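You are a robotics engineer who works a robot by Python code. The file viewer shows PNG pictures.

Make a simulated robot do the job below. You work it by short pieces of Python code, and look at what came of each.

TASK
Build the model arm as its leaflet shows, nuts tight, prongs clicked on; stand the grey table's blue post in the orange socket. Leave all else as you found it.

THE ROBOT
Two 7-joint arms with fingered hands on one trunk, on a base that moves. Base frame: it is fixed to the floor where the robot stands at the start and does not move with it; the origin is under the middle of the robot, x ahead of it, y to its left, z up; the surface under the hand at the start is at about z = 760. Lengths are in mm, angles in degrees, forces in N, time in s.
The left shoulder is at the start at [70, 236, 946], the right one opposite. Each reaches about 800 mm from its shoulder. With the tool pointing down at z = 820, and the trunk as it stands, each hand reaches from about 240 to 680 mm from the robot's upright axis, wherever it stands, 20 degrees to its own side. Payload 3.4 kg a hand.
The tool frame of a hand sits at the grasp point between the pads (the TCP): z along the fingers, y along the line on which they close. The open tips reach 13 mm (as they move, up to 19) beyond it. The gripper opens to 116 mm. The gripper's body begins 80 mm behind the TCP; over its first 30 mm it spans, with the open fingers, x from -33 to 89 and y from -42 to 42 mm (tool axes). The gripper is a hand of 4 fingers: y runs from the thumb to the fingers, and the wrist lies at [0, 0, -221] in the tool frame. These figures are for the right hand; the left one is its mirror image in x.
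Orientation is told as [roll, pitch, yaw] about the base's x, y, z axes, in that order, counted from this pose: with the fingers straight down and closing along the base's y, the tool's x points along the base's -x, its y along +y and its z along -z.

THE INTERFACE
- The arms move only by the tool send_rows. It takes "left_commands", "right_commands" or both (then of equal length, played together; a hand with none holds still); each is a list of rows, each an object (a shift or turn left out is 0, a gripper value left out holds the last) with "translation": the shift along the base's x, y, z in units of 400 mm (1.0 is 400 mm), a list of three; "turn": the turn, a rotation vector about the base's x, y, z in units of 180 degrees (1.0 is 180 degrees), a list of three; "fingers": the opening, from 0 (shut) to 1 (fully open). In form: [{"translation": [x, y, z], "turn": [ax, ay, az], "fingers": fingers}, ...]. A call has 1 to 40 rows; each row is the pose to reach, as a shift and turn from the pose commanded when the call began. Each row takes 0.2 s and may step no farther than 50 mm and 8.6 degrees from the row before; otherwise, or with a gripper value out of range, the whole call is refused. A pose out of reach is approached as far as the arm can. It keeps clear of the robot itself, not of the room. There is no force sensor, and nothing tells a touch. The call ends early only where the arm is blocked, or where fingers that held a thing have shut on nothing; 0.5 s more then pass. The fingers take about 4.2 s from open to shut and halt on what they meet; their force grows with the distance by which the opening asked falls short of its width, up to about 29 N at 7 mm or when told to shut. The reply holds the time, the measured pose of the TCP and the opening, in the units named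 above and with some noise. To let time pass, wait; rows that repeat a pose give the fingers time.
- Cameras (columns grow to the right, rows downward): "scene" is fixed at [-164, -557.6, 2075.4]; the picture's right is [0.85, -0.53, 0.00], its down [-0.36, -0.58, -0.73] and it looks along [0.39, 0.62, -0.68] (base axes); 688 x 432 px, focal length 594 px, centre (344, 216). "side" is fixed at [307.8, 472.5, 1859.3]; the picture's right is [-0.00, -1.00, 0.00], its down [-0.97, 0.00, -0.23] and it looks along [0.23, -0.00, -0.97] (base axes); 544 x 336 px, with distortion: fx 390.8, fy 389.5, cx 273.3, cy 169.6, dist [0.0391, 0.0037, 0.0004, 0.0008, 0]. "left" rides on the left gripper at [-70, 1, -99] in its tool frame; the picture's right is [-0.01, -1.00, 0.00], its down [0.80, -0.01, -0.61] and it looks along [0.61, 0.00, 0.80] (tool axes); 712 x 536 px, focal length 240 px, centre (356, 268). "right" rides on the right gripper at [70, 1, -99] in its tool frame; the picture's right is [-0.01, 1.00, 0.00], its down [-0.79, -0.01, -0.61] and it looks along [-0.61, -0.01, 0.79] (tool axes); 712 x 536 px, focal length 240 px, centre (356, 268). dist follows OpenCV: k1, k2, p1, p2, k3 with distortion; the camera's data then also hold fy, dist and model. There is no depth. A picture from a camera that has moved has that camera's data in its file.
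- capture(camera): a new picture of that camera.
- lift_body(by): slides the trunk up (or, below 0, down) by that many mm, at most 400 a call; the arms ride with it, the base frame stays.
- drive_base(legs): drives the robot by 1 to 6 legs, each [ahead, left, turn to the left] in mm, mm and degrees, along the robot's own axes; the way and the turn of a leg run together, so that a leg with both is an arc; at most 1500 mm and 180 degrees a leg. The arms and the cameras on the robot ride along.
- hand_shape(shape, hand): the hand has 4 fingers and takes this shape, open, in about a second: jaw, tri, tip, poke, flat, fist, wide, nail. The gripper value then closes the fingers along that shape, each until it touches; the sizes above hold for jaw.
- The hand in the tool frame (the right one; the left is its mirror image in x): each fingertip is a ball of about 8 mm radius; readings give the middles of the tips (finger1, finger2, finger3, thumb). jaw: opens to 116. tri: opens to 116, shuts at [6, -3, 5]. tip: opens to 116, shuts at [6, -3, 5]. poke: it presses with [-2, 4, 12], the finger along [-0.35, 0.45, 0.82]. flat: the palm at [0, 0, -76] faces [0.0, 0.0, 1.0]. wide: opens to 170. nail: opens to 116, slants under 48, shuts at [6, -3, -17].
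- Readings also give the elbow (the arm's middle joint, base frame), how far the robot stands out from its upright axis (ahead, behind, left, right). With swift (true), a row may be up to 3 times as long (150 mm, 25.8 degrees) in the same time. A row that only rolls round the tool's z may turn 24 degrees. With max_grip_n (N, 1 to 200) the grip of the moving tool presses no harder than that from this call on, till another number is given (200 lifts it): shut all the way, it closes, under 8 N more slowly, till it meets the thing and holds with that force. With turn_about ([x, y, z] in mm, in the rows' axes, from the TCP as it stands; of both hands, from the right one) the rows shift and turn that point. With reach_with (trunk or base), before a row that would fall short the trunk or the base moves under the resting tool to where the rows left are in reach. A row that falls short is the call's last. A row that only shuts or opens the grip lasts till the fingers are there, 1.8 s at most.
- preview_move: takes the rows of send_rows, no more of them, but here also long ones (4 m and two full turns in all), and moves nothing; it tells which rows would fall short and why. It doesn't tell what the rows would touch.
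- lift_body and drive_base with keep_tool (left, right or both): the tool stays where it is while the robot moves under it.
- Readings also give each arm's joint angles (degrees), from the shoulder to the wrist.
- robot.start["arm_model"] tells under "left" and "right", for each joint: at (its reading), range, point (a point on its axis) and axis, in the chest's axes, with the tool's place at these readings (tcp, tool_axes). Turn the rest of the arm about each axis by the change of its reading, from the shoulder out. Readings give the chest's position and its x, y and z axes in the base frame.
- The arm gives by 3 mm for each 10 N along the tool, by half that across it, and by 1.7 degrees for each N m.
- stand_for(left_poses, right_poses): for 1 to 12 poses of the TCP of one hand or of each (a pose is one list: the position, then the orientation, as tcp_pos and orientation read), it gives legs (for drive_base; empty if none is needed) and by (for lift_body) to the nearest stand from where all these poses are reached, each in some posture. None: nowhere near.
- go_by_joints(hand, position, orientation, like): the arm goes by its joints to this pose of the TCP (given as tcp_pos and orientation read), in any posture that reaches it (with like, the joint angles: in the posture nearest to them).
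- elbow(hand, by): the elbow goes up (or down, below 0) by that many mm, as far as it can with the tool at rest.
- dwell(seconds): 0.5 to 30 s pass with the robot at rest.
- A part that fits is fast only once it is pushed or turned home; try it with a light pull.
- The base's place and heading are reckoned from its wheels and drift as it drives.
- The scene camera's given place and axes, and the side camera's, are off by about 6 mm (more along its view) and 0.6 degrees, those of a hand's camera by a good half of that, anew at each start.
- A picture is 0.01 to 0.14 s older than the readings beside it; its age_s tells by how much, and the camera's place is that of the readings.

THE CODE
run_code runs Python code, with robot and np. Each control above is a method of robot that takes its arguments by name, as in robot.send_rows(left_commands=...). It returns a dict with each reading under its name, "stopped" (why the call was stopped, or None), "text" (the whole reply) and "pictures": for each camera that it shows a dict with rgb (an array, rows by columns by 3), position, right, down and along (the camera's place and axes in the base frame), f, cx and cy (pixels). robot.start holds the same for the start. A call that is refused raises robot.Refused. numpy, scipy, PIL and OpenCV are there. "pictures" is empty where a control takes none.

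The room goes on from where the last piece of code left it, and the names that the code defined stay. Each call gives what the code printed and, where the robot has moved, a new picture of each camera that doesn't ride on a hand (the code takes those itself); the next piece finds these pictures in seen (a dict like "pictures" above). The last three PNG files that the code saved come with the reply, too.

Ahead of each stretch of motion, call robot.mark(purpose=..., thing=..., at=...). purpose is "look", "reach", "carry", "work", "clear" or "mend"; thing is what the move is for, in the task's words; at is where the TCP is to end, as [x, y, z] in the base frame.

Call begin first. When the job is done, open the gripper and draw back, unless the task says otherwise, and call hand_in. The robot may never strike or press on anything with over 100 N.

Request:
begin()

```text
The code runs in /workdir/runs/start0.
t: 0.0
left_tcp_pos: [312.3, 346.6, 1016.6]
left_orientation: [-0.1, 0.1, 0.0]
left_grip_width: 115.7
left_shape: jaw
left_fingertips: [[-19.0, 66.3, 5.0], [18.9, 66.8, 4.5], [18.8, -65.9, 4.5], [-18.3, -65.9, 5.0]]
left_joint angles: [8.3, 118.7, 31.4, 105.7, -47.3, 115.2, -58.1]
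left_elbow: [71.7, 470.0, 1092.9]
right_tcp_pos: [411.1, 27.6, 1042.0]
right_orientation: [0.0, 0.1, 0.0]
right_grip_width: 115.8
right_shape: jaw
right_fingertips: [[18.8, 65.6, 5.0], [-19.9, 66.1, 5.7], [-19.2, -66.4, 4.5], [19.1, -66.3, 4.8]]
right_joint angles: [129.1, 0.9, -82.8, 57.9, -58.2, 115.1, 156.8]
right_elbow: [283.6, -210.8, 1121.3]
trunk travel left (down, up): [-453.0, 487.0]
robot x, y, heading: [-0.2, -0.4, 0.1]
stands out: [457.0, 263.0, 546.0, 289.0]
chest position: [1.5, 3.0, 947.4]
chest axes: [[1.0, 0.0, -0.002], [0.0, 1.0, -0.0015], [0.002, 0.0015, 1.0]]
at 0 s; pictures: scene, side
```

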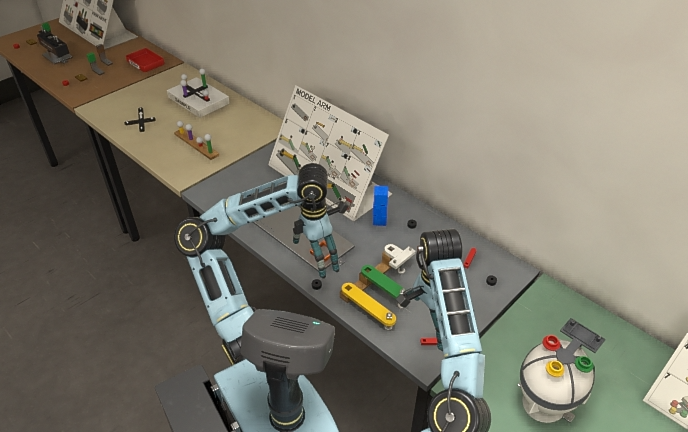

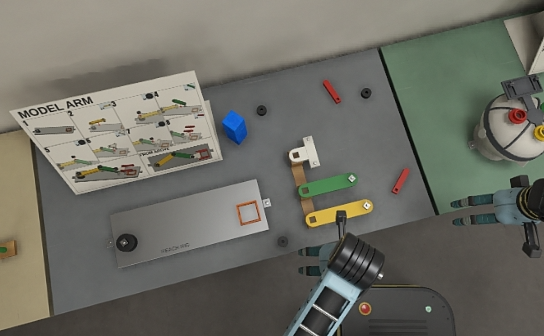

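```python
from PIL import Image
import cv2, json
print(robot.start.keys())
print(json.dumps(robot.start['arm_model'],default=str)[:3000])
P={}
for c in ['scene','side','left','right']:
    r=robot.capture(camera=c)
    P[c]=r['pictures'][c]
    print(c,{k:v for k,v in P[c].items() if k!='rgb'})
def save(p,name,s=2,crop=None):
    a=p['rgb'] if isinstance(p,dict) else p
    if crop: a=a[crop[1]:crop[3],crop[0]:crop[2]]
    im=Image.fromarray(a); im=im.resize((int(im.width*s),int(im.height*s)),Image.LANCZOS); im.save(name)
save(P['side'],'side.png',3)
save(P['left'],'left.png',2)
save(P['right'],'right.png',2)
```

```text
dict_keys(['stopped', 'text', 't', 'left_tcp_pos', 'left_orientation', 'left_grip_width', 'left_shape', 'left_fingertips', 'left_joint angles', 'left_elbow', 'right_tcp_pos', 'right_orientation', 'right_grip_width', 'right_shape', 'right_fingertips', 'right_joint angles', 'right_elbow', 'trunk travel left (down, up)', 'robot x, y, heading', 'stands out', 'chest position', 'chest axes', 'pictures', 'arm_model'])
{"left": {"at": [8.35, 118.69, 31.45, 105.72, -47.33, 115.2, -58.1], "range": [[-66.0, 170.0], [-23.0, 147.0], [-147.0, 147.0], [2.0, 144.0], [-164.0, 164.0], [-115.0, 115.0], [-172.0, 172.0]], "point": [[68.1, 167.8, 0.5], [68.1, 234.7, 0.6], [62.3, 306.6, 39.6], [71.1, 467.2, 147.4], [149.6, 442.9, 206.5], [307.8, 343.9, 294.7], [308.0, 344.0, 239.7]], "axis": [[0.0, -1.0, -0.0015], [0.9891, -0.0002, 0.1471], [0.0706, -0.8765, -0.4762], [0.6262, 0.4106, -0.6628], [-0.7666, 0.4795, -0.4272], [0.5291, 0.8485, 0.0029], [-0.0029, -0.0016, 1.0]], "slides": [false, false, false, false, false, false, false], "tcp": [308.5, 344.3, 73.2], "tool_axes": [[-1.0, 0.0009, -0.0029], [0.0009, 1.0, 0.0016], [0.0029, 0.0016, -1.0]]}, "right": {"at": [129.06, 0.86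, -82.77, 57.86, -58.23, 115.14, 156.82], "range": [[-66.0, 170.0], [-23.0, 147.0], [-147.0, 147.0], [2.0, 144.0], [-164.0, 164.0], [-115.0, 115.0], [-172.0, 172.0]], "point": [[68.1, -170.6, 0.0], [68.1, -237.5, -0.1], [131.7, -238.8, 51.7], [278.2, -213.4, 175.7], [332.5, -148.2, 231.0], [405.7, 23.4, 319.2], [405.9, 23.5, 264.2]], "axis": [[0.0, -1.0, -0.0015], [0.6317, 0.0011, -0.7752], [0.7751, -0.016, 0.6316], [-0.6282, -0.1269, 0.7677], [0.3548, 0.8313, 0.4278], [-0.9195, 0.3932, -0.0015], [0.0026, 0.0024, -1.0]], "slides": [false, false, false, false, false, false, false], "tcp": [406.3, 23.9, 97.8], "tool_axes": [[-1.0, -0.0004, -0.0026], [-0.0004, 1.0, 0.0024], [0.0026, 0.0024, -1.0]]}}
scene {'position': array([-164. , -557.6, 2075.4]), 'right': array([ 0.8497, -0.5272,  0.    ]), 'down': array([-0.3575, -0.5763, -0.7349]), 'along': array([ 0.3874,  0.6245, -0.6782]), 'f': 593.5, 'cx': 344.0, 'cy': 216.0, 'age_s': 0.041}
side {'position': array([ 307.8,  472.5, 1859.3]), 'right': array([-0.0014, -1.    ,  0.    ]), 'down': array([-0.9727,  0.0014, -0.2322]), 'along': array([ 2.322e-01, -3.000e-04, -9.727e-01]), 'f': 390.8, 'cx': 273.3, 'cy': 169.6, 'fy': 389.5, 'dist': array([0.0391, 0.0037, 0.0004, 0.0008, 0.    ]), 'model': 'radial', 'age_s': 0.051}
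left {'position': array([ 383.4,  347.8, 1114.8]), 'right': array([ 9.2e-03, -1.0e+00,  7.0e-04]), 'down': array([-0.7934, -0.0068,  0.6086]), 'along': array([-0.6086, -0.0061, -0.7936]), 'f': 239.7, 'cx': 356.0, 'cy': 268.0, 'age_s': 0.021}
right {'position': array([ 340. ,   27.1, 1141.1]), 'right': array([0.0082, 1.    , 0.001 ]), 'down': array([ 0.7961, -0.0072,  0.6052]), 'along': array([ 0.6052, -0.0043, -0.7961]), 'f': 239.7, 'cx': 356.0, 'cy': 268.0, 'age_s': 0.023}
at 0 s; pictures: side.png, left.png, right.png
```

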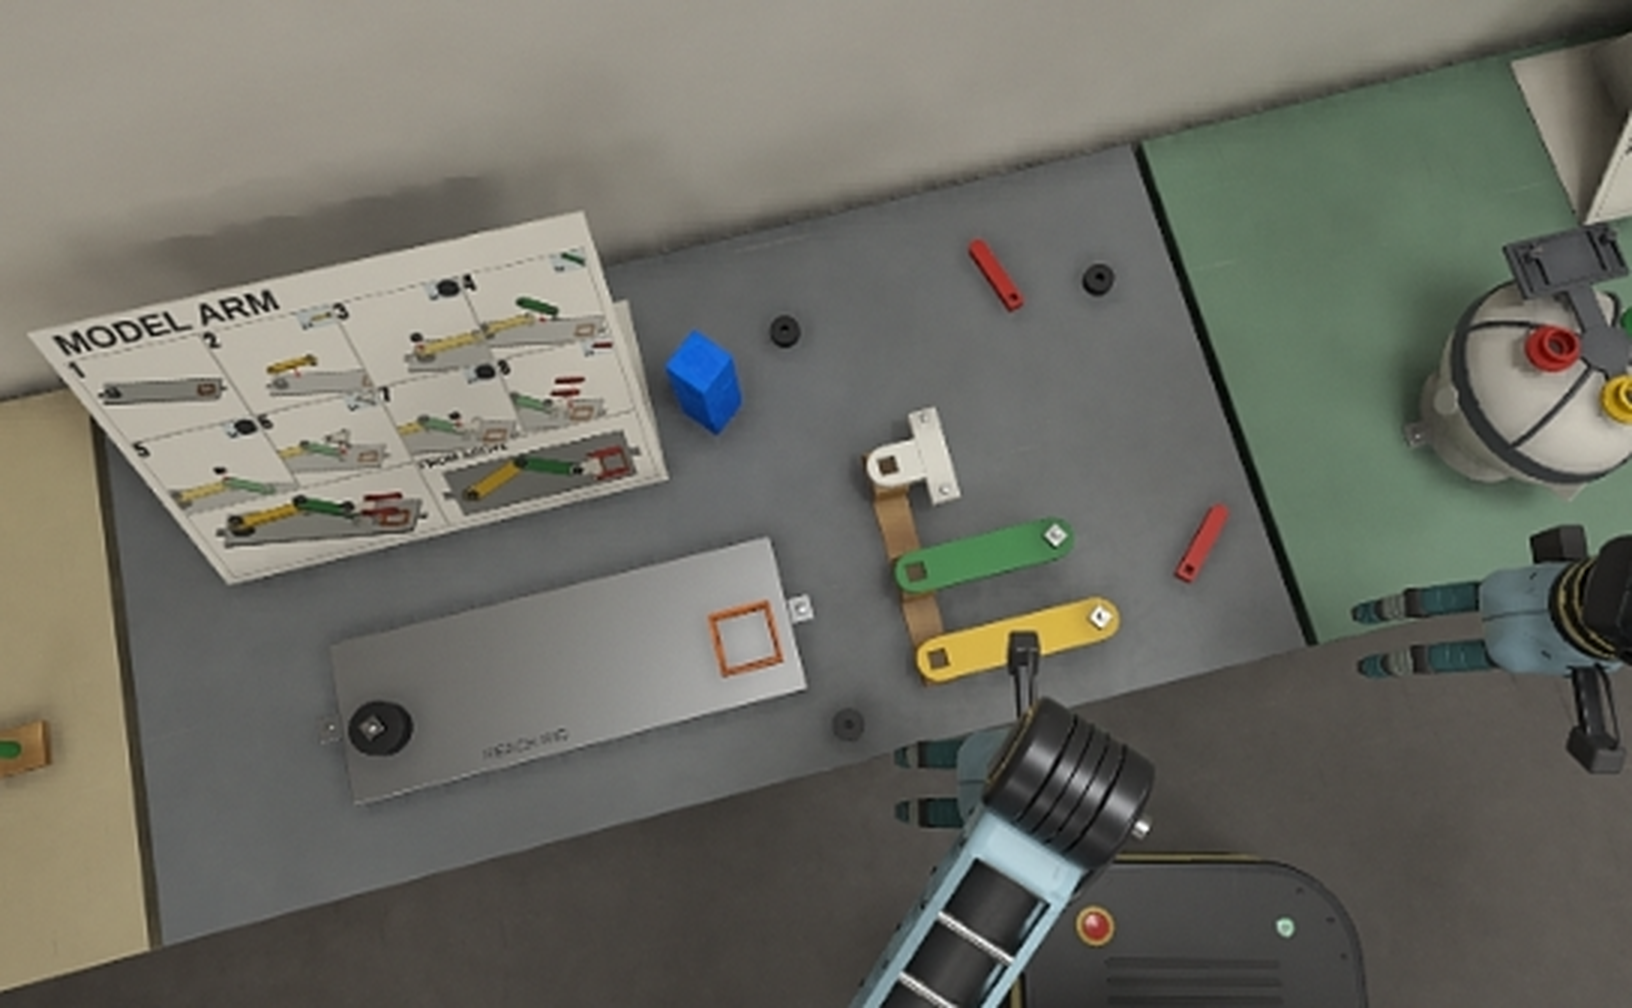

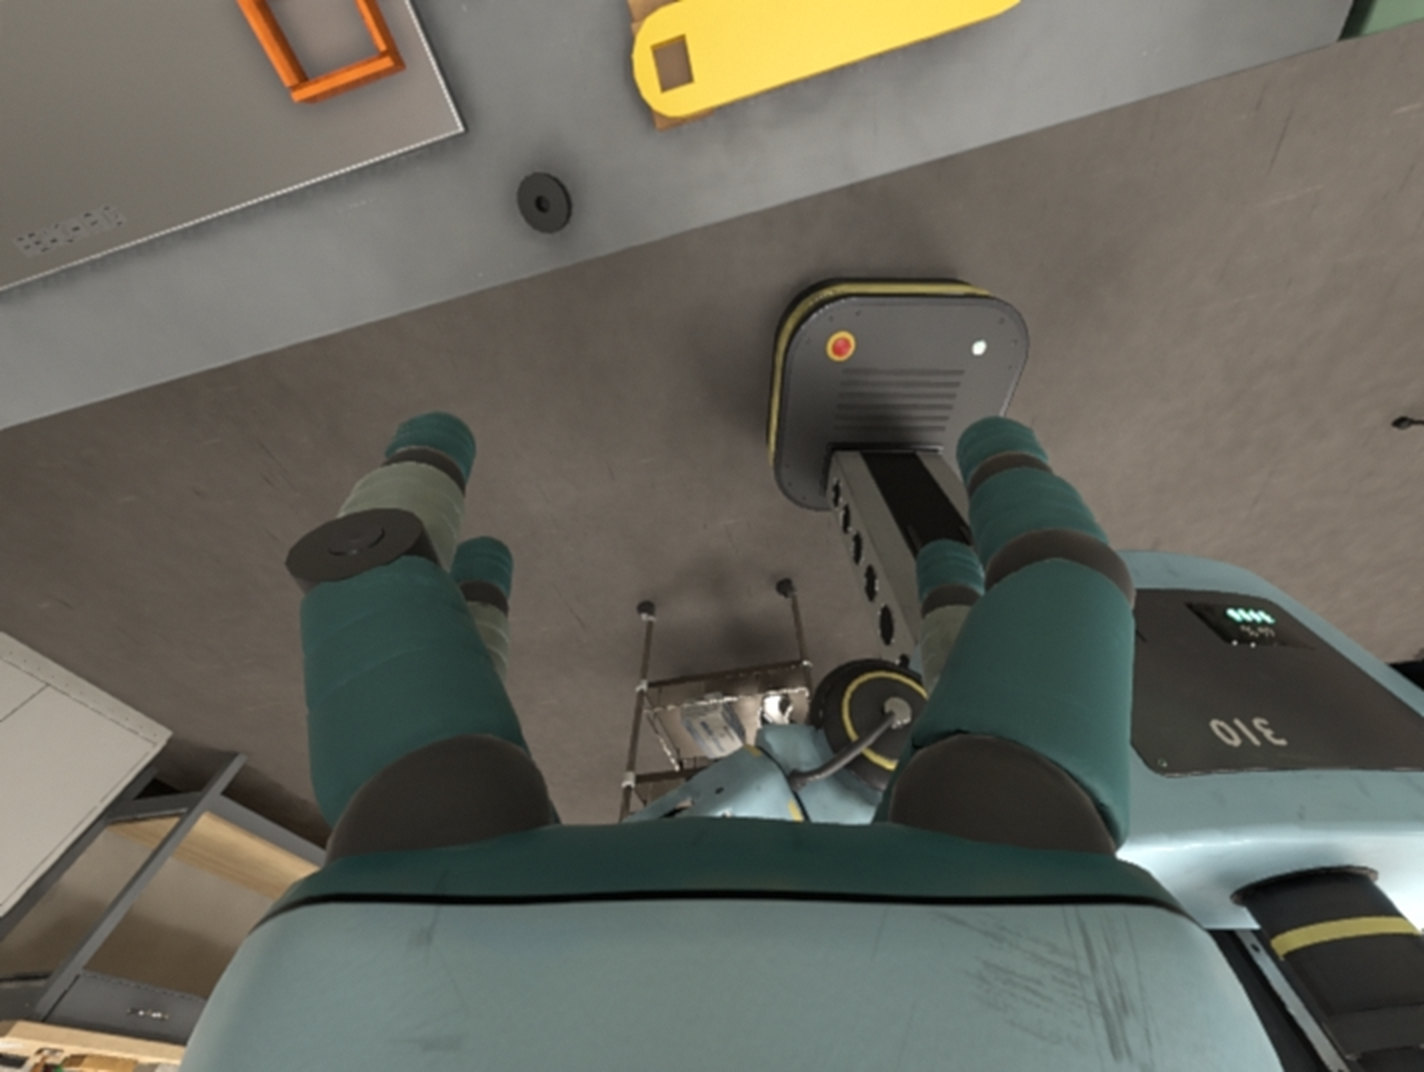

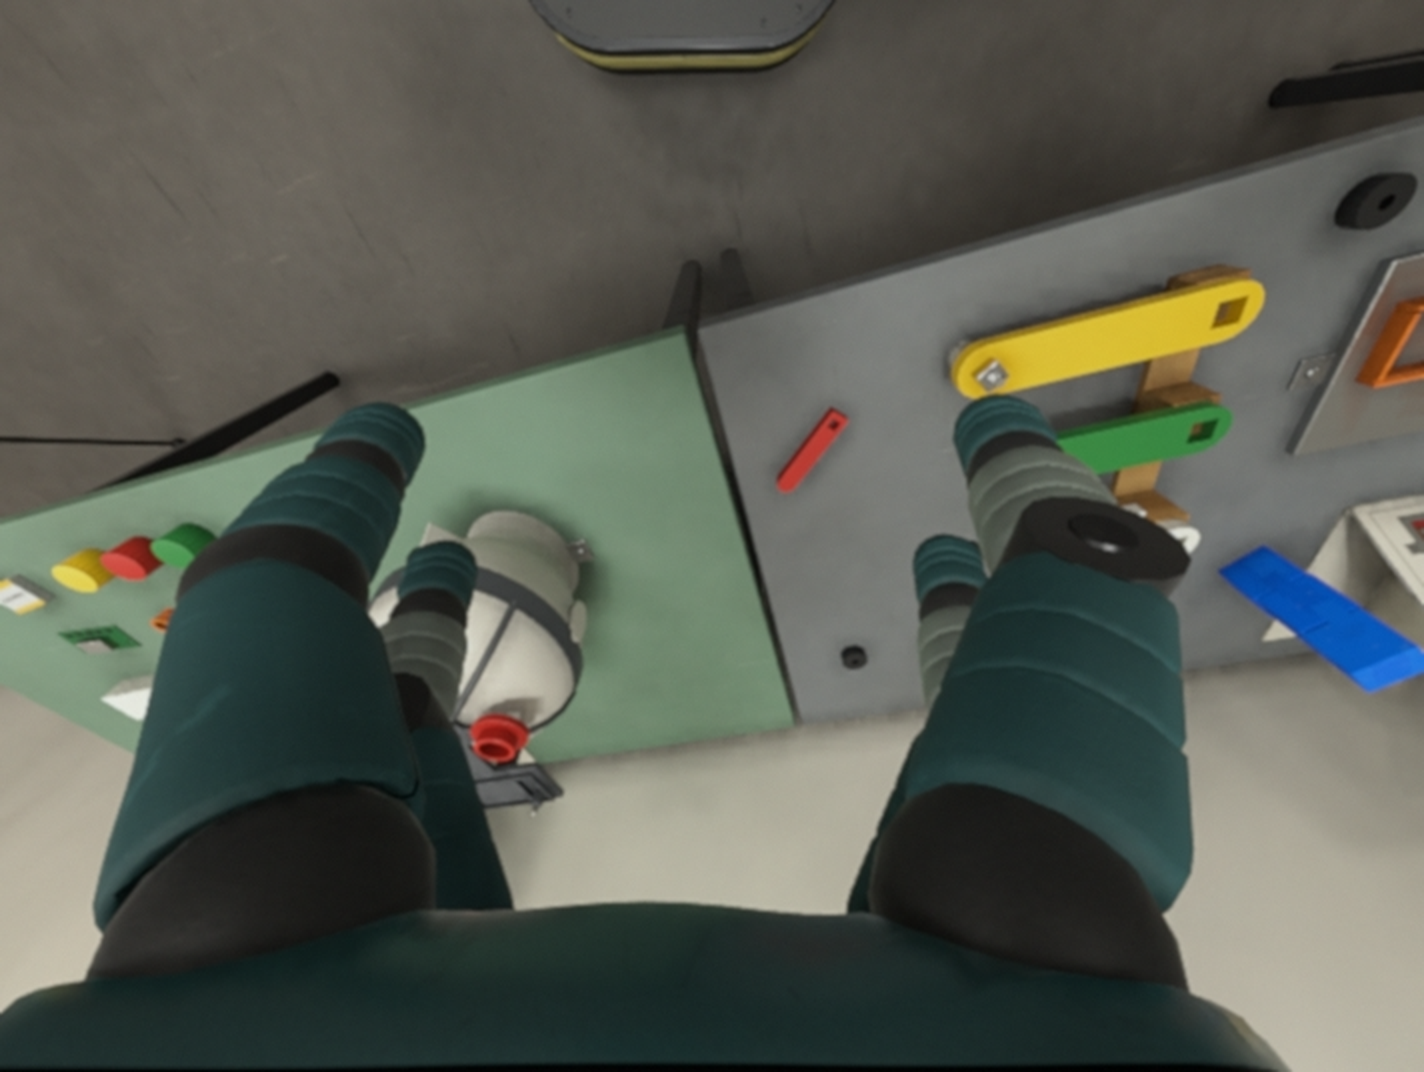

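```python
def avg(c,n=8):
    ims=[];
    for i in range(n):
        r=robot.capture(camera=c); p=r['pictures'][c]; ims.append(p['rgb'].astype(float))
    p=dict(p); p['rgb']=np.clip(np.mean(ims,0),0,255).round().astype(np.uint8); p['r']={k:v for k,v in r.items() if k not in('pictures','text')}
    return p
S0=avg('side'); C0=avg('scene'); L0=avg('left',4); R0=avg('right',4)
save(S0,'a.png',7,(0,60,230,200))
save(C0,'b.png',8,(255,75,405,230))
save(C0,'c.png',6,(290,180,520,370))
```

```text
at 0 s; pictures: a.png, b.png, c.png
```

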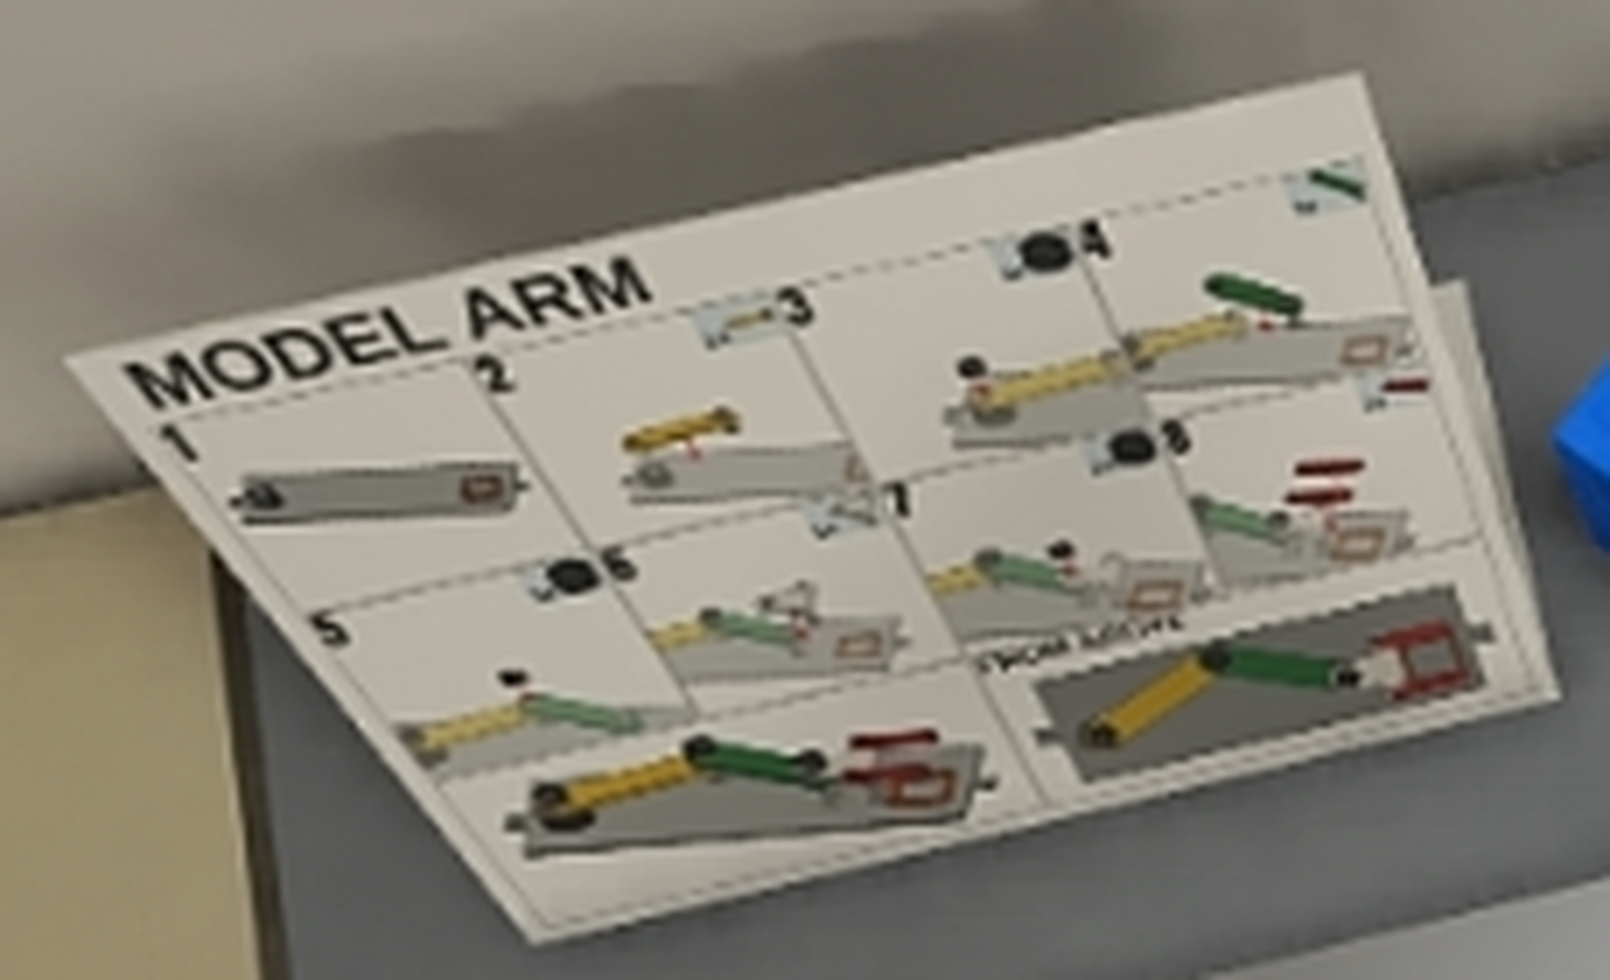

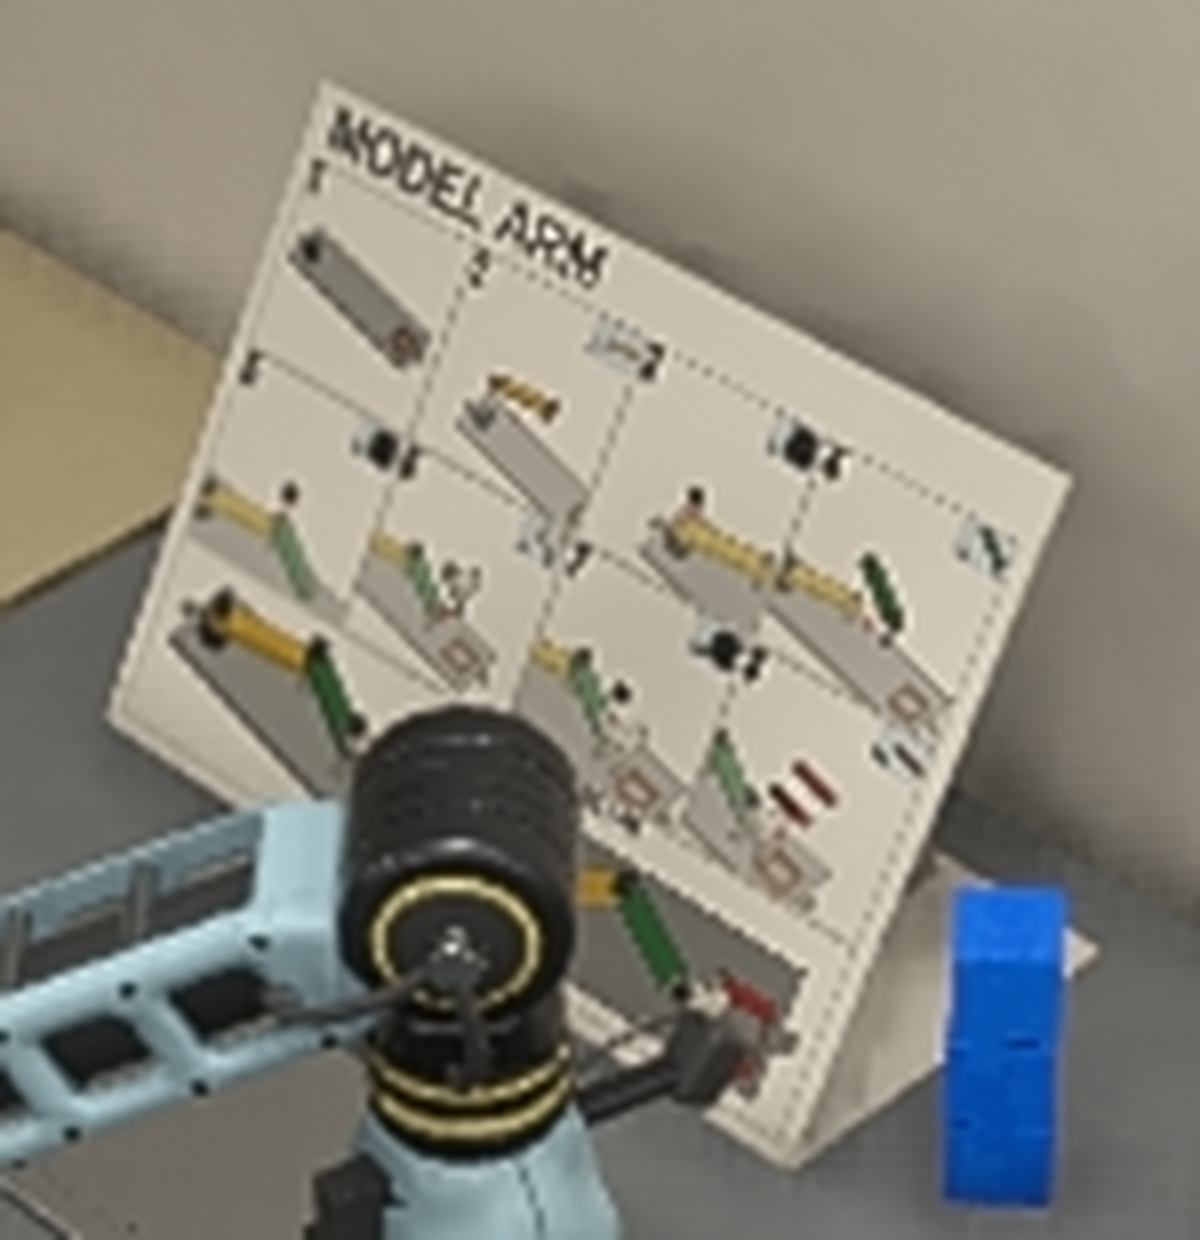

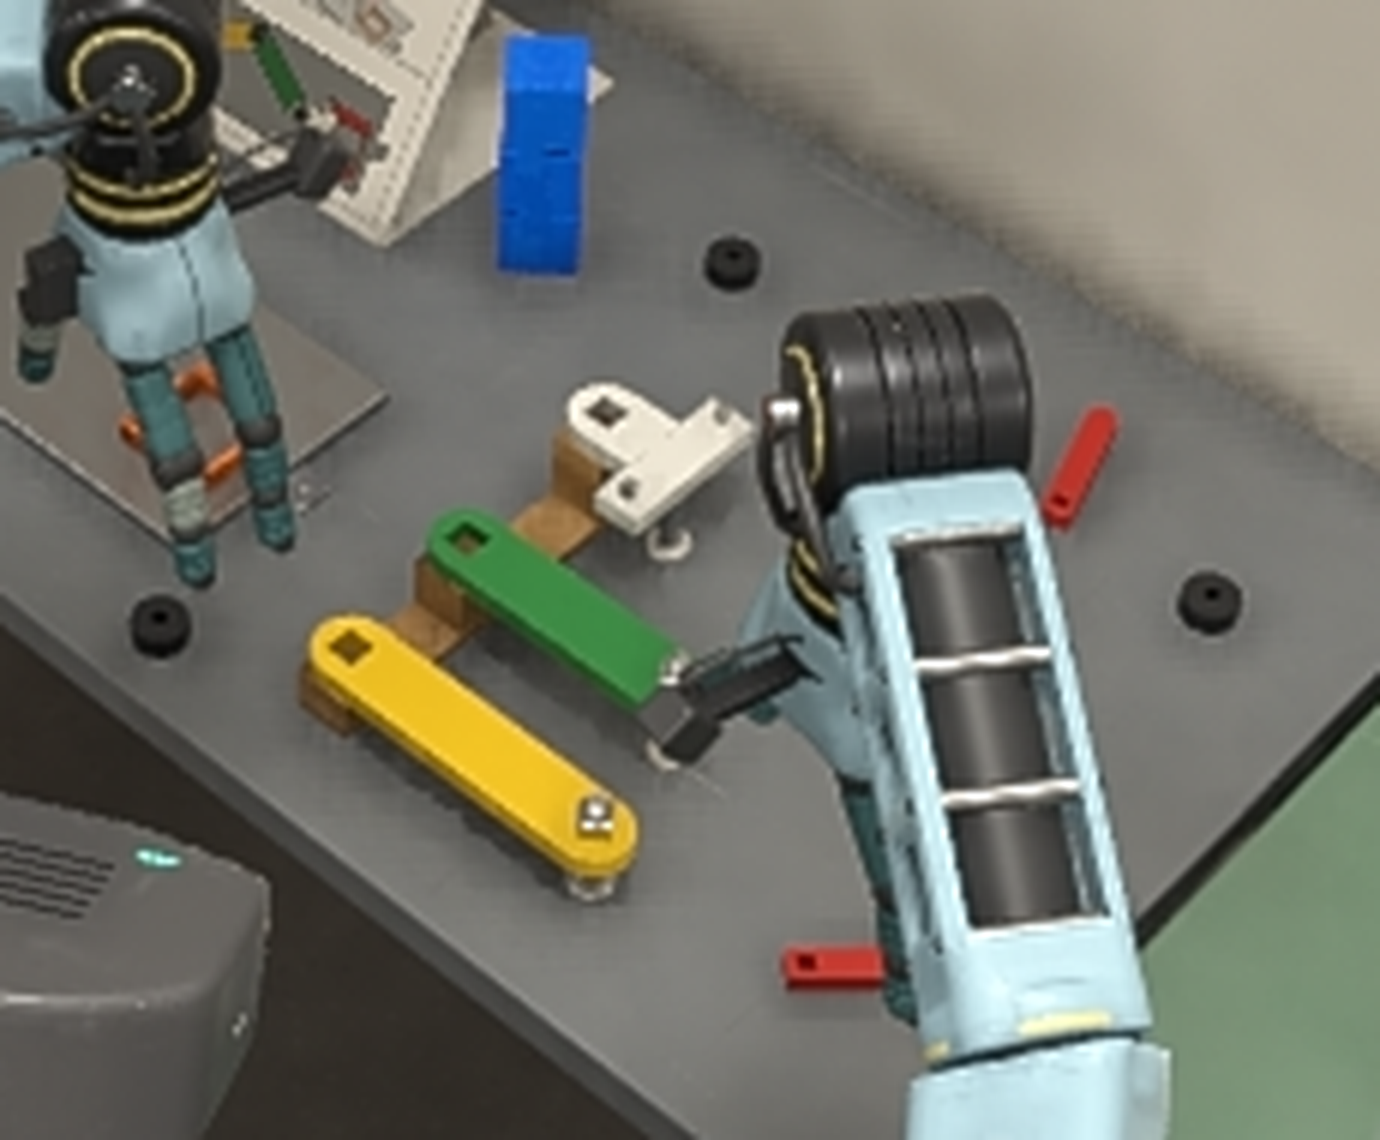

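```python
from scipy.spatial.transform import Rotation as Rot
def camR(p): 
    R=np.array([p['right'],p['down'],p['along']],float); U,_,V=np.linalg.svd(R); return U@V
def proj(p,X):
    X=np.asarray(X,float); q=(X-p['position'])@camR(p).T
    x=q[...,0]/q[...,2]; y=q[...,1]/q[...,2]
    if 'dist' in p and p['dist'] is not None:
        k1,k2,p1,p2,k3=p['dist']; r2=x*x+y*y; k=1+k1*r2+k2*r2*r2+k3*r2**3
        x,y=x*k+2*p1*x*y+p2*(r2+2*x*x), y*k+p1*(r2+2*y*y)+2*p2*x*y
    return np.stack([p['cx']+p['f']*x,p['cy']+p.get('fy',p['f'])*y],-1)
def ray(p,uv):
    K=np.array([[p['f'],0,p['cx']],[0,p.get('fy',p['f']),p['cy']],[0,0,1.]])
    d=p.get('dist',None)
    xy=cv2.undistortPoints(np.array([[uv]],float),K,None if d is None else np.array(d))[0,0]
    v=camR(p).T@np.array([xy[0],xy[1],1]); return v/np.linalg.norm(v)
def onz(p,uv,z):
    v=ray(p,uv); return p['position']+v*(z-p['position'][2])/v[2]
def tri(*obs):
    A=np.zeros((3,3));b=np.zeros(3)
    for p,uv in obs:
        v=ray(p,uv);M=np.eye(3)-np.outer(v,v);A+=M;b+=M@p['position']
    X=np.linalg.solve(A,b); return X.round(1),[ (proj(p,X)-uv).round(1) for p,uv in obs]
from PIL import ImageDraw
def ortho(p,z,xr,yr,s=2,grid=50,name=None,draw=True):
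    # picture: up = +x, left = +y
    W=int((yr[1]-yr[0])*s);H=int((xr[1]-xr[0])*s)
    yy=yr[1]-(np.arange(W)+.5)/s; xx=xr[1]-(np.arange(H)+.5)/s
    X=np.stack(np.broadcast_arrays(xx[:,None],yy[None,:],np.full((1,1),float(z))),-1)
    uv=(proj(p,X)-0.5).astype(np.float32)
    a=cv2.remap(p['rgb'],uv[...,0],uv[...,1],cv2.INTER_CUBIC)
    im=Image.fromarray(a)
    if draw:
        d=ImageDraw.Draw(im,'RGBA')
        for x in np.arange(np.ceil(xr[0]/grid)*grid,xr[1],grid):
            v=(xr[1]-x)*s; d.line([0,v,W,v],fill=(0,255,255,70)); d.text((2,v),str(int(x)),fill=(0,255,255,255))
        for y in np.arange(np.ceil(yr[0]/grid)*grid,yr[1],grid):
            u=(yr[1]-y)*s; d.line([u,0,u,H],fill=(0,255,255,70)); d.text((u+2,2),str(int(y)),fill=(0,255,255,255))
    if name: im.save(name)
    return im
ortho(S0,760,(100,950),(-50,1200),1.3,name='a.png')
src=np.array([[65,357],[1360,72],[1560,697],[535,945]])/7+[0,60]-0.5
M=cv2.getPerspectiveTransform(src.astype(np.float32),np.float32([[0,0],[1600,0],[1600,1200],[0,1200]]))
Image.fromarray(cv2.warpPerspective(S0['rgb'],M,(1600,1200),flags=cv2.INTER_CUBIC)).save('b.png')
save(S0,'c.png',7,(210,70,430,260))
cs=lambda u,v:(290+u/6,180+v/6)
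print('nut1',tri((S0,(848/3,724/3)),(C0,cs(160,615)),(L0,(541/2,204/2)),(R0,(1386/2,201/2))))
print('yhole',tri((S0,(937/3,658/3)),(C0,cs(349,648)),(L0,(672/2,63/2)),(R0,(1230/2,312/2))))
print('ghole',tri((S0,(916/3,571/3)),(C0,cs(467,538)),(R0,(1203/2,431/2))))
print('prong',tri((S0,(1188/3,569/3)),(C0,cs(806,962)),(R0,(833/2,425/2))))
print('platecorner',tri((S0,(806/3,688/3)),(L0,(464/2,130/2)),(R0,(1392/2,259/2))))
print('platecorner2',tri((S0,(768/3,537/3)),(C0,cs(388,396)),(R0,(1295/2,455/2))))
print('whole',tri((S0,(888/3,465/3)),(C0,cs(606,411))))
print('post top',tri((S0,(699/3,362/3)),(C0,cs(547,62))))
for a,b in zip(src+.5,[(325,80),(1072,478),(792,1168),(107,718)]): print(tri((S0,a),(C0,(255+b[0]/8,75+b[1]/8))))
```

```text
nut1 (array([363.2, 446.4, 774.5]), [array([0.2, 0.6]), array([-0.8, -1.1]), array([1.2, 2.8]), array([-6.6,  4.8])])
yhole (array([420.7, 366.4, 796.6]), [array([0.1, 0.6]), array([-0.7, -1.6]), array([0.7, 3.4]), array([-5.8,  2.7])])
ghole (array([497.6, 384.3, 811.2]), [array([0.3, 0.7]), array([-0.9, -1.5]), array([-4.7,  0.9])])
prong (array([510. , 125.4, 764.4]), [array([-0.2,  0. ]), array([-0.3, -0.6]), array([-1.3, -0.1])])
platecorner (array([395.7, 484.7, 771.2]), [array([0.2, 0.7]), array([-0.3,  3.7]), array([-3.7,  4.2])])
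platecorner2 (array([538.7, 519.6, 770.7]), [array([0.7, 0.5]), array([-1.2, -1.8]), array([-5. ,  0.2])])
whole (array([598.9, 409.1, 815.4]), [array([ 0. , -0.1]), array([-0.1,  0. ])])
post top (array([675.1, 578.1, 884.4]), [array([ 0.1, -0.4]), array([-0.3,  0.1])])
(array([ 645. , 1063.8, 1022.8]), [array([ 0.2, -0.4]), array([-0.3,  0. ])])
(array([ 751.3,  657.2, 1017.6]), [array([ 0.2, -0.6]), array([-0.5,  0.2])])
(array([602.4, 618.7, 757.6]), [array([ 0.2, -0.4]), array([-0.4,  0.1])])
(array([ 497.5, 1026.4,  762.4]), [array([ 0.2, -0.2]), array([-0.2,  0. ])])
at 0 s; pictures: a.png, b.png, c.png
```

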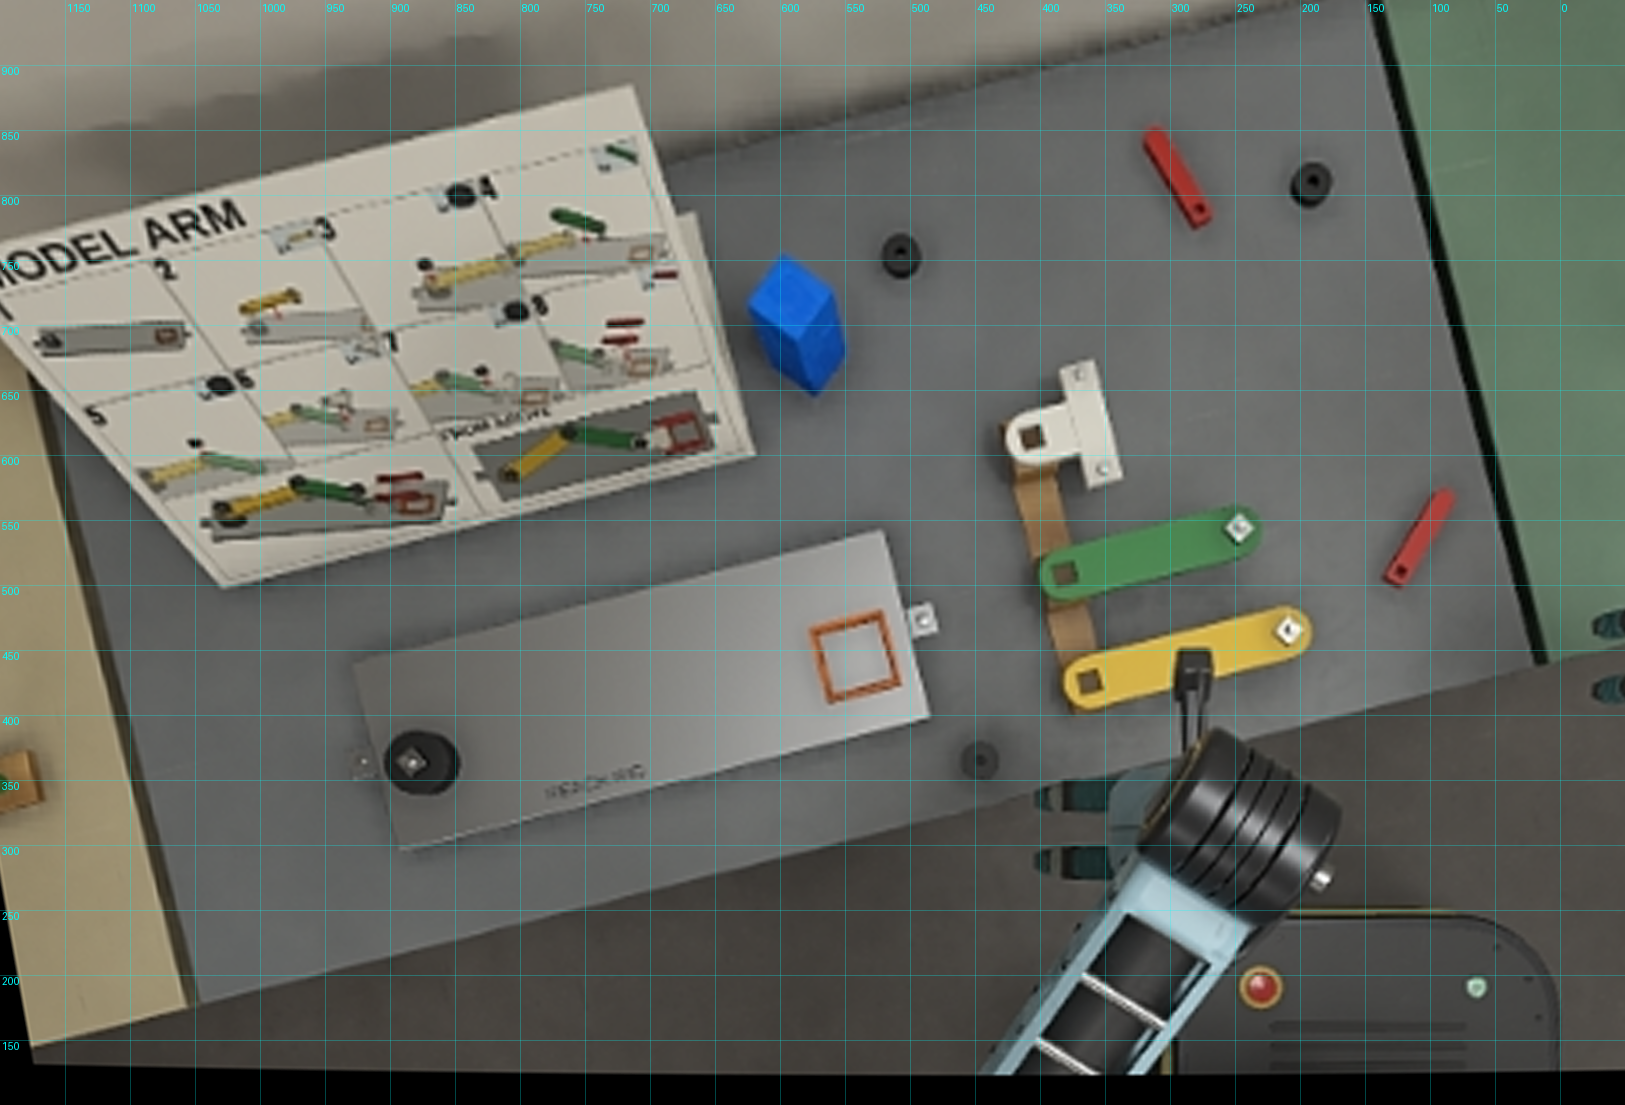

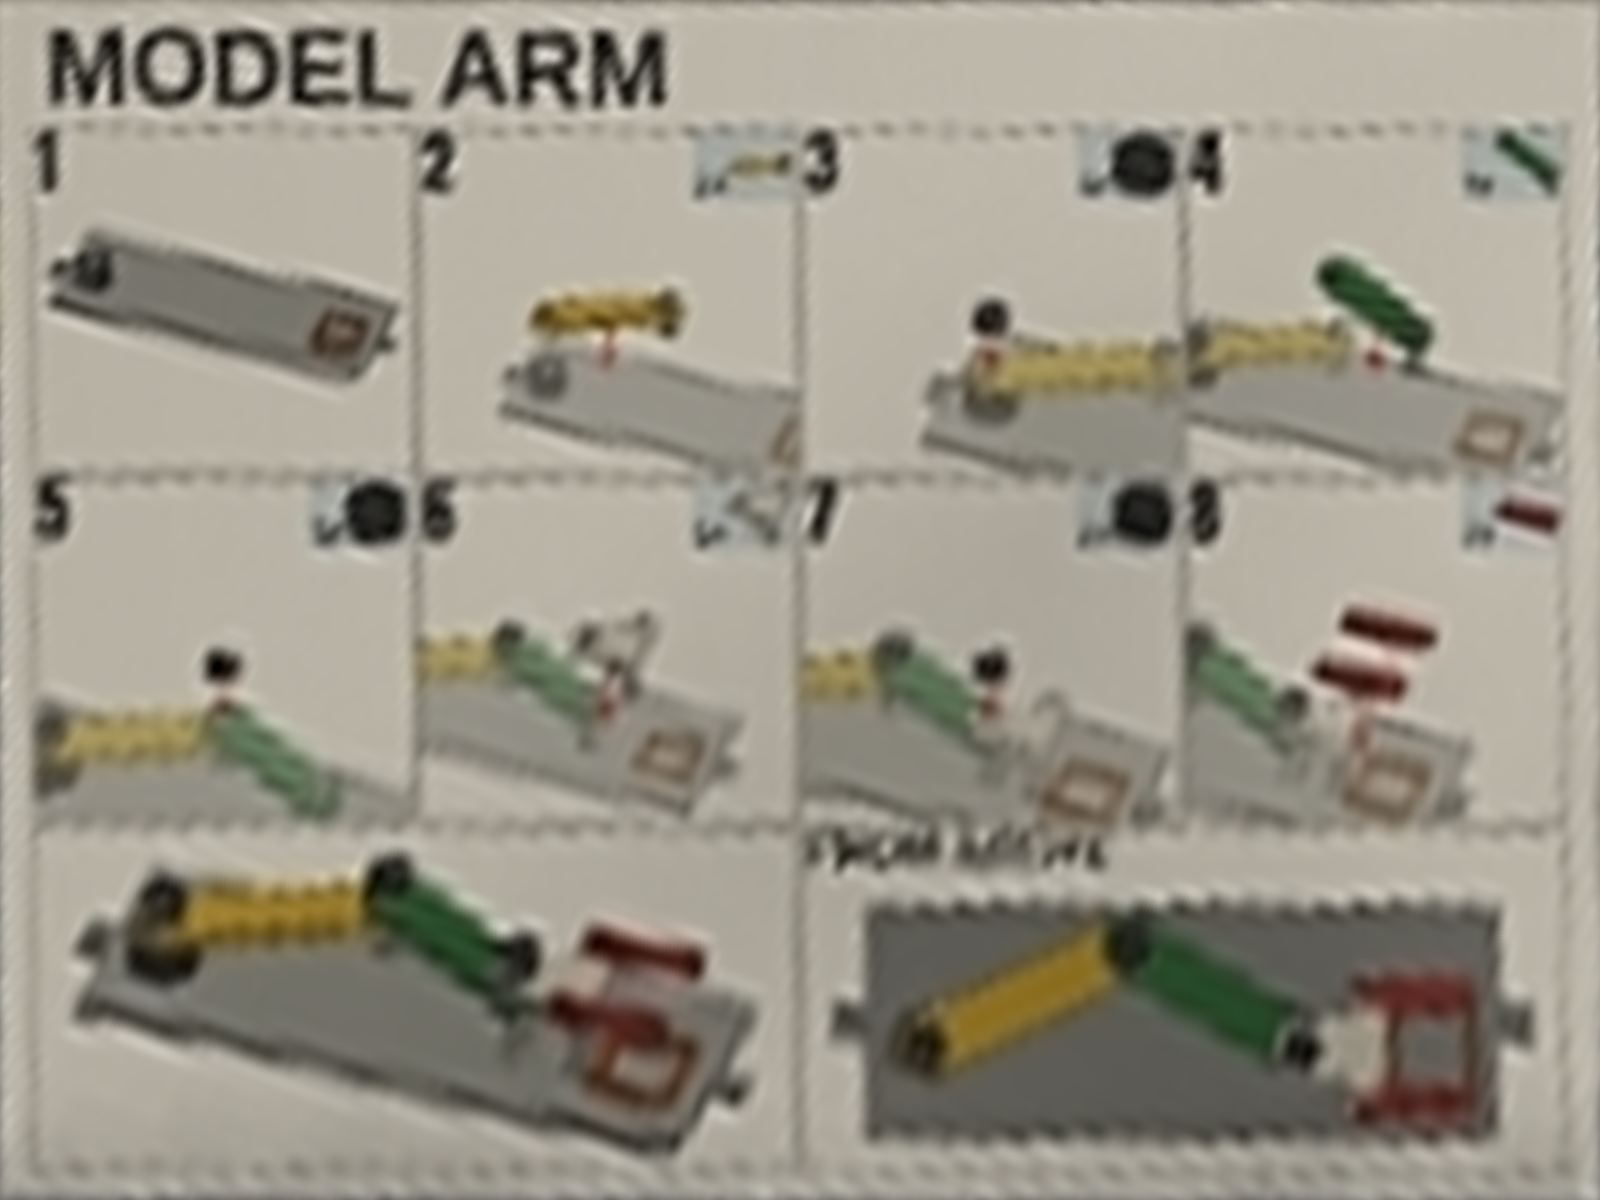

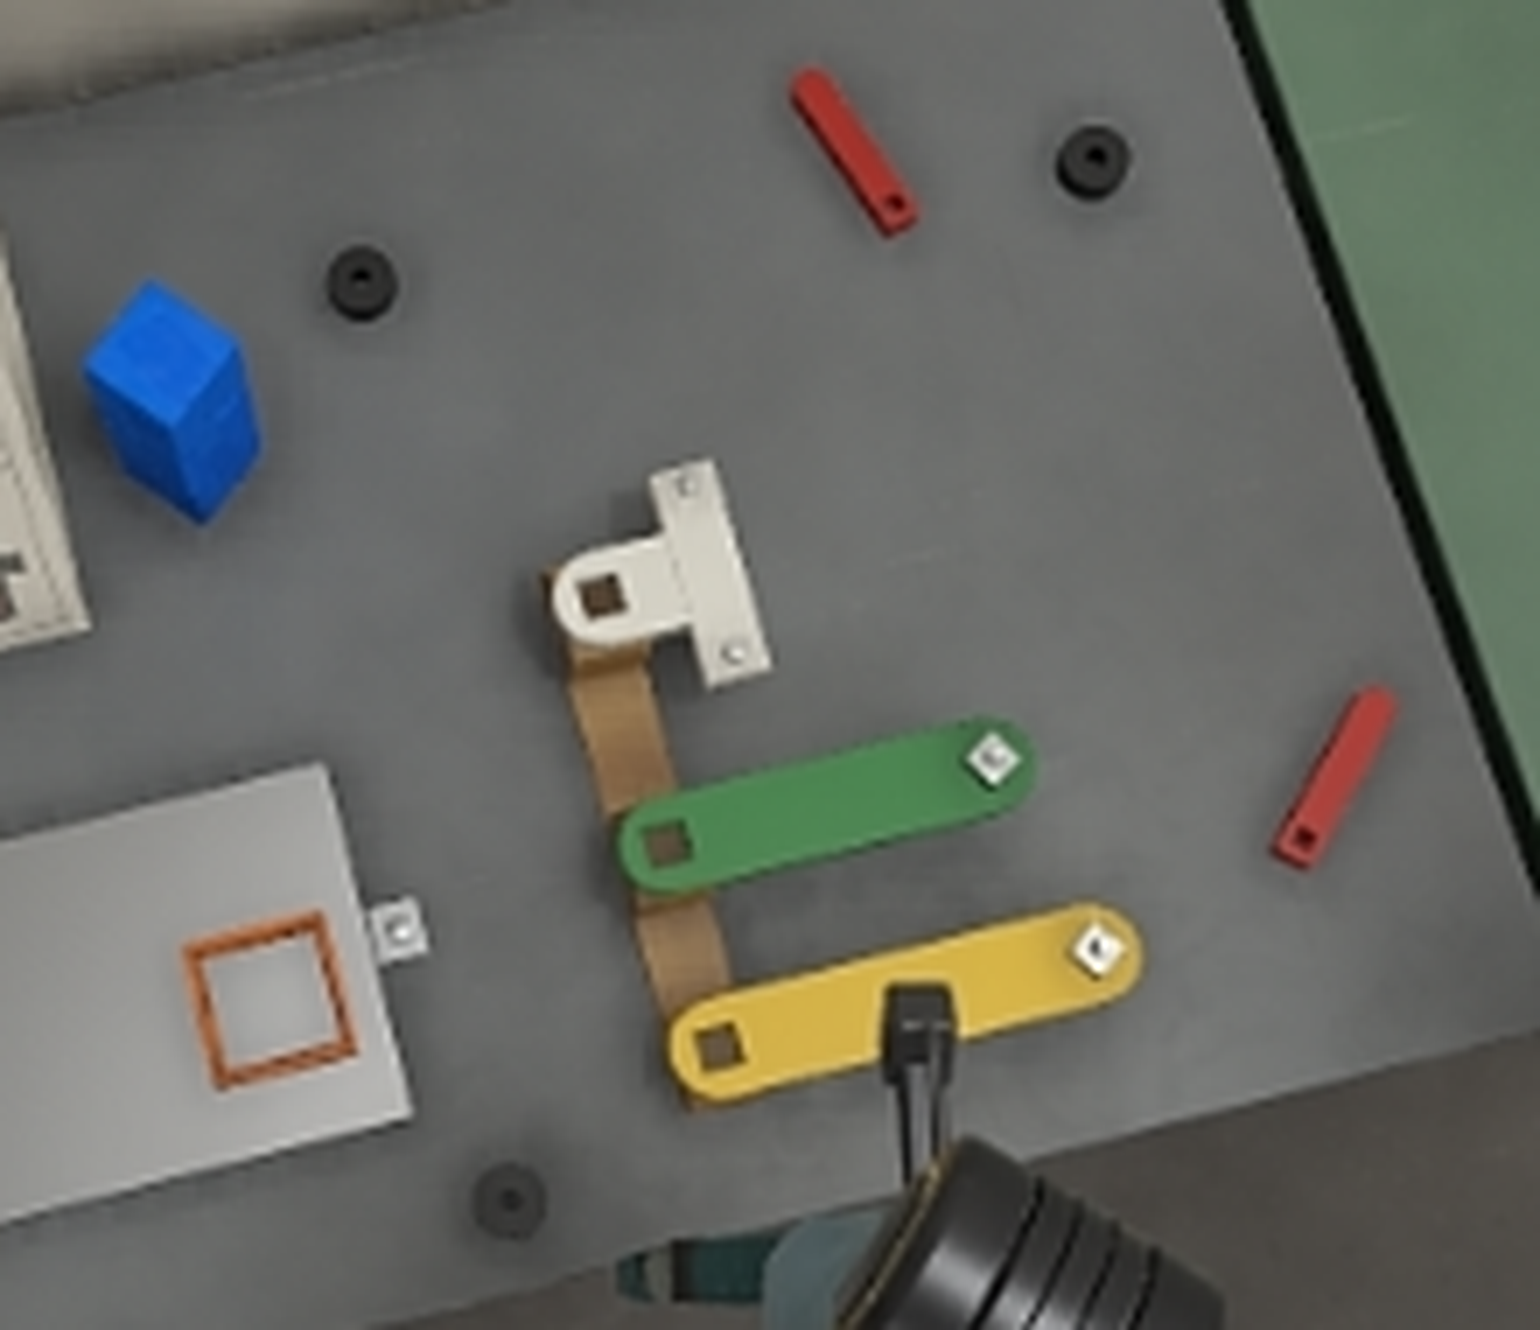

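```python
import time
t0=time.time()
rs=[robot.capture(camera='left') for i in range(16)]
print(time.time()-t0, rs[-1]['text'])
for k in ['left_tcp_pos','left_orientation','left_joint angles','chest position','left_grip_width','robot x, y, heading','left_fingertips']:
    if k in rs[0]:
        a=np.array([r[k] for r in rs]); print(k,a.mean(0).round(2),a.std(0).round(2))
for k in ['position','right','down','along']:
    a=np.array([r['pictures']['left'][k] for r in rs]); print(k,a.mean(0).round(4),a.std(0).round(4))
print('legs',onz(R0,(1275/2,95/2),0),onz(R0,(730/2,255/2),0),onz(R0,(690/2,265/2),0))
print('estop',tri((S0,(1094/3,926/3)),(L0,(841/2,346/2))))
print('led',tri((S0,(1285/3,927/3)),(L0,(979/2,347/2))))
for z in (200,250,300): print(z,onz(L0,(900/2,280/2),z),onz(L0,(770/2,420/2),z),onz(R0,(680/2,70/2),z),onz(S0,(1200/3,853/3),z))
save(C0,'a.png',4,(130,150,560,432))
```

```text
5.867047071456909 taken
position [ 383.4  347.8 1114.8] [0. 0. 0.]
right [ 9.2e-03 -1.0e+00  7.0e-04] [0. 0. 0.]
down [-0.7934 -0.0068  0.6086] [0. 0. 0.]
along [-0.6086 -0.0061 -0.7936] [0. 0. 0.]
legs [ 240.87869297 1020.49916346    0.        ] [477.70621936  64.29761758   0.        ] [495.17923927 -19.08716516   0.        ]
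estop (array([133.7, 114.5, 229. ]), [array([-0.,  0.]), array([ 0., -0.])])
led (array([ 134.4, -132.5,  229.5]), [array([-0.,  0.]), array([ 0., -0.])])
200 [235.10587443  24.96344551 200.        ] [-20.64082441 225.79674796 200.        ] [224.99173863 -16.41608992 200.        ] [224.30198257 -39.90353932 200.        ]
250 [243.2111502   42.60864416 250.        ] [  1.44273617 232.46504989 250.        ] [231.10204897 -14.10410979 250.        ] [226.81804409 -24.46318679 250.        ]
300 [251.31642598  60.25384281 300.        ] [ 23.52629675 239.13335181 300.        ] [237.21235932 -11.79212967 300.        ] [229.3341056   -9.02283425 300.        ]
at 0 s; pictures: a.png
```

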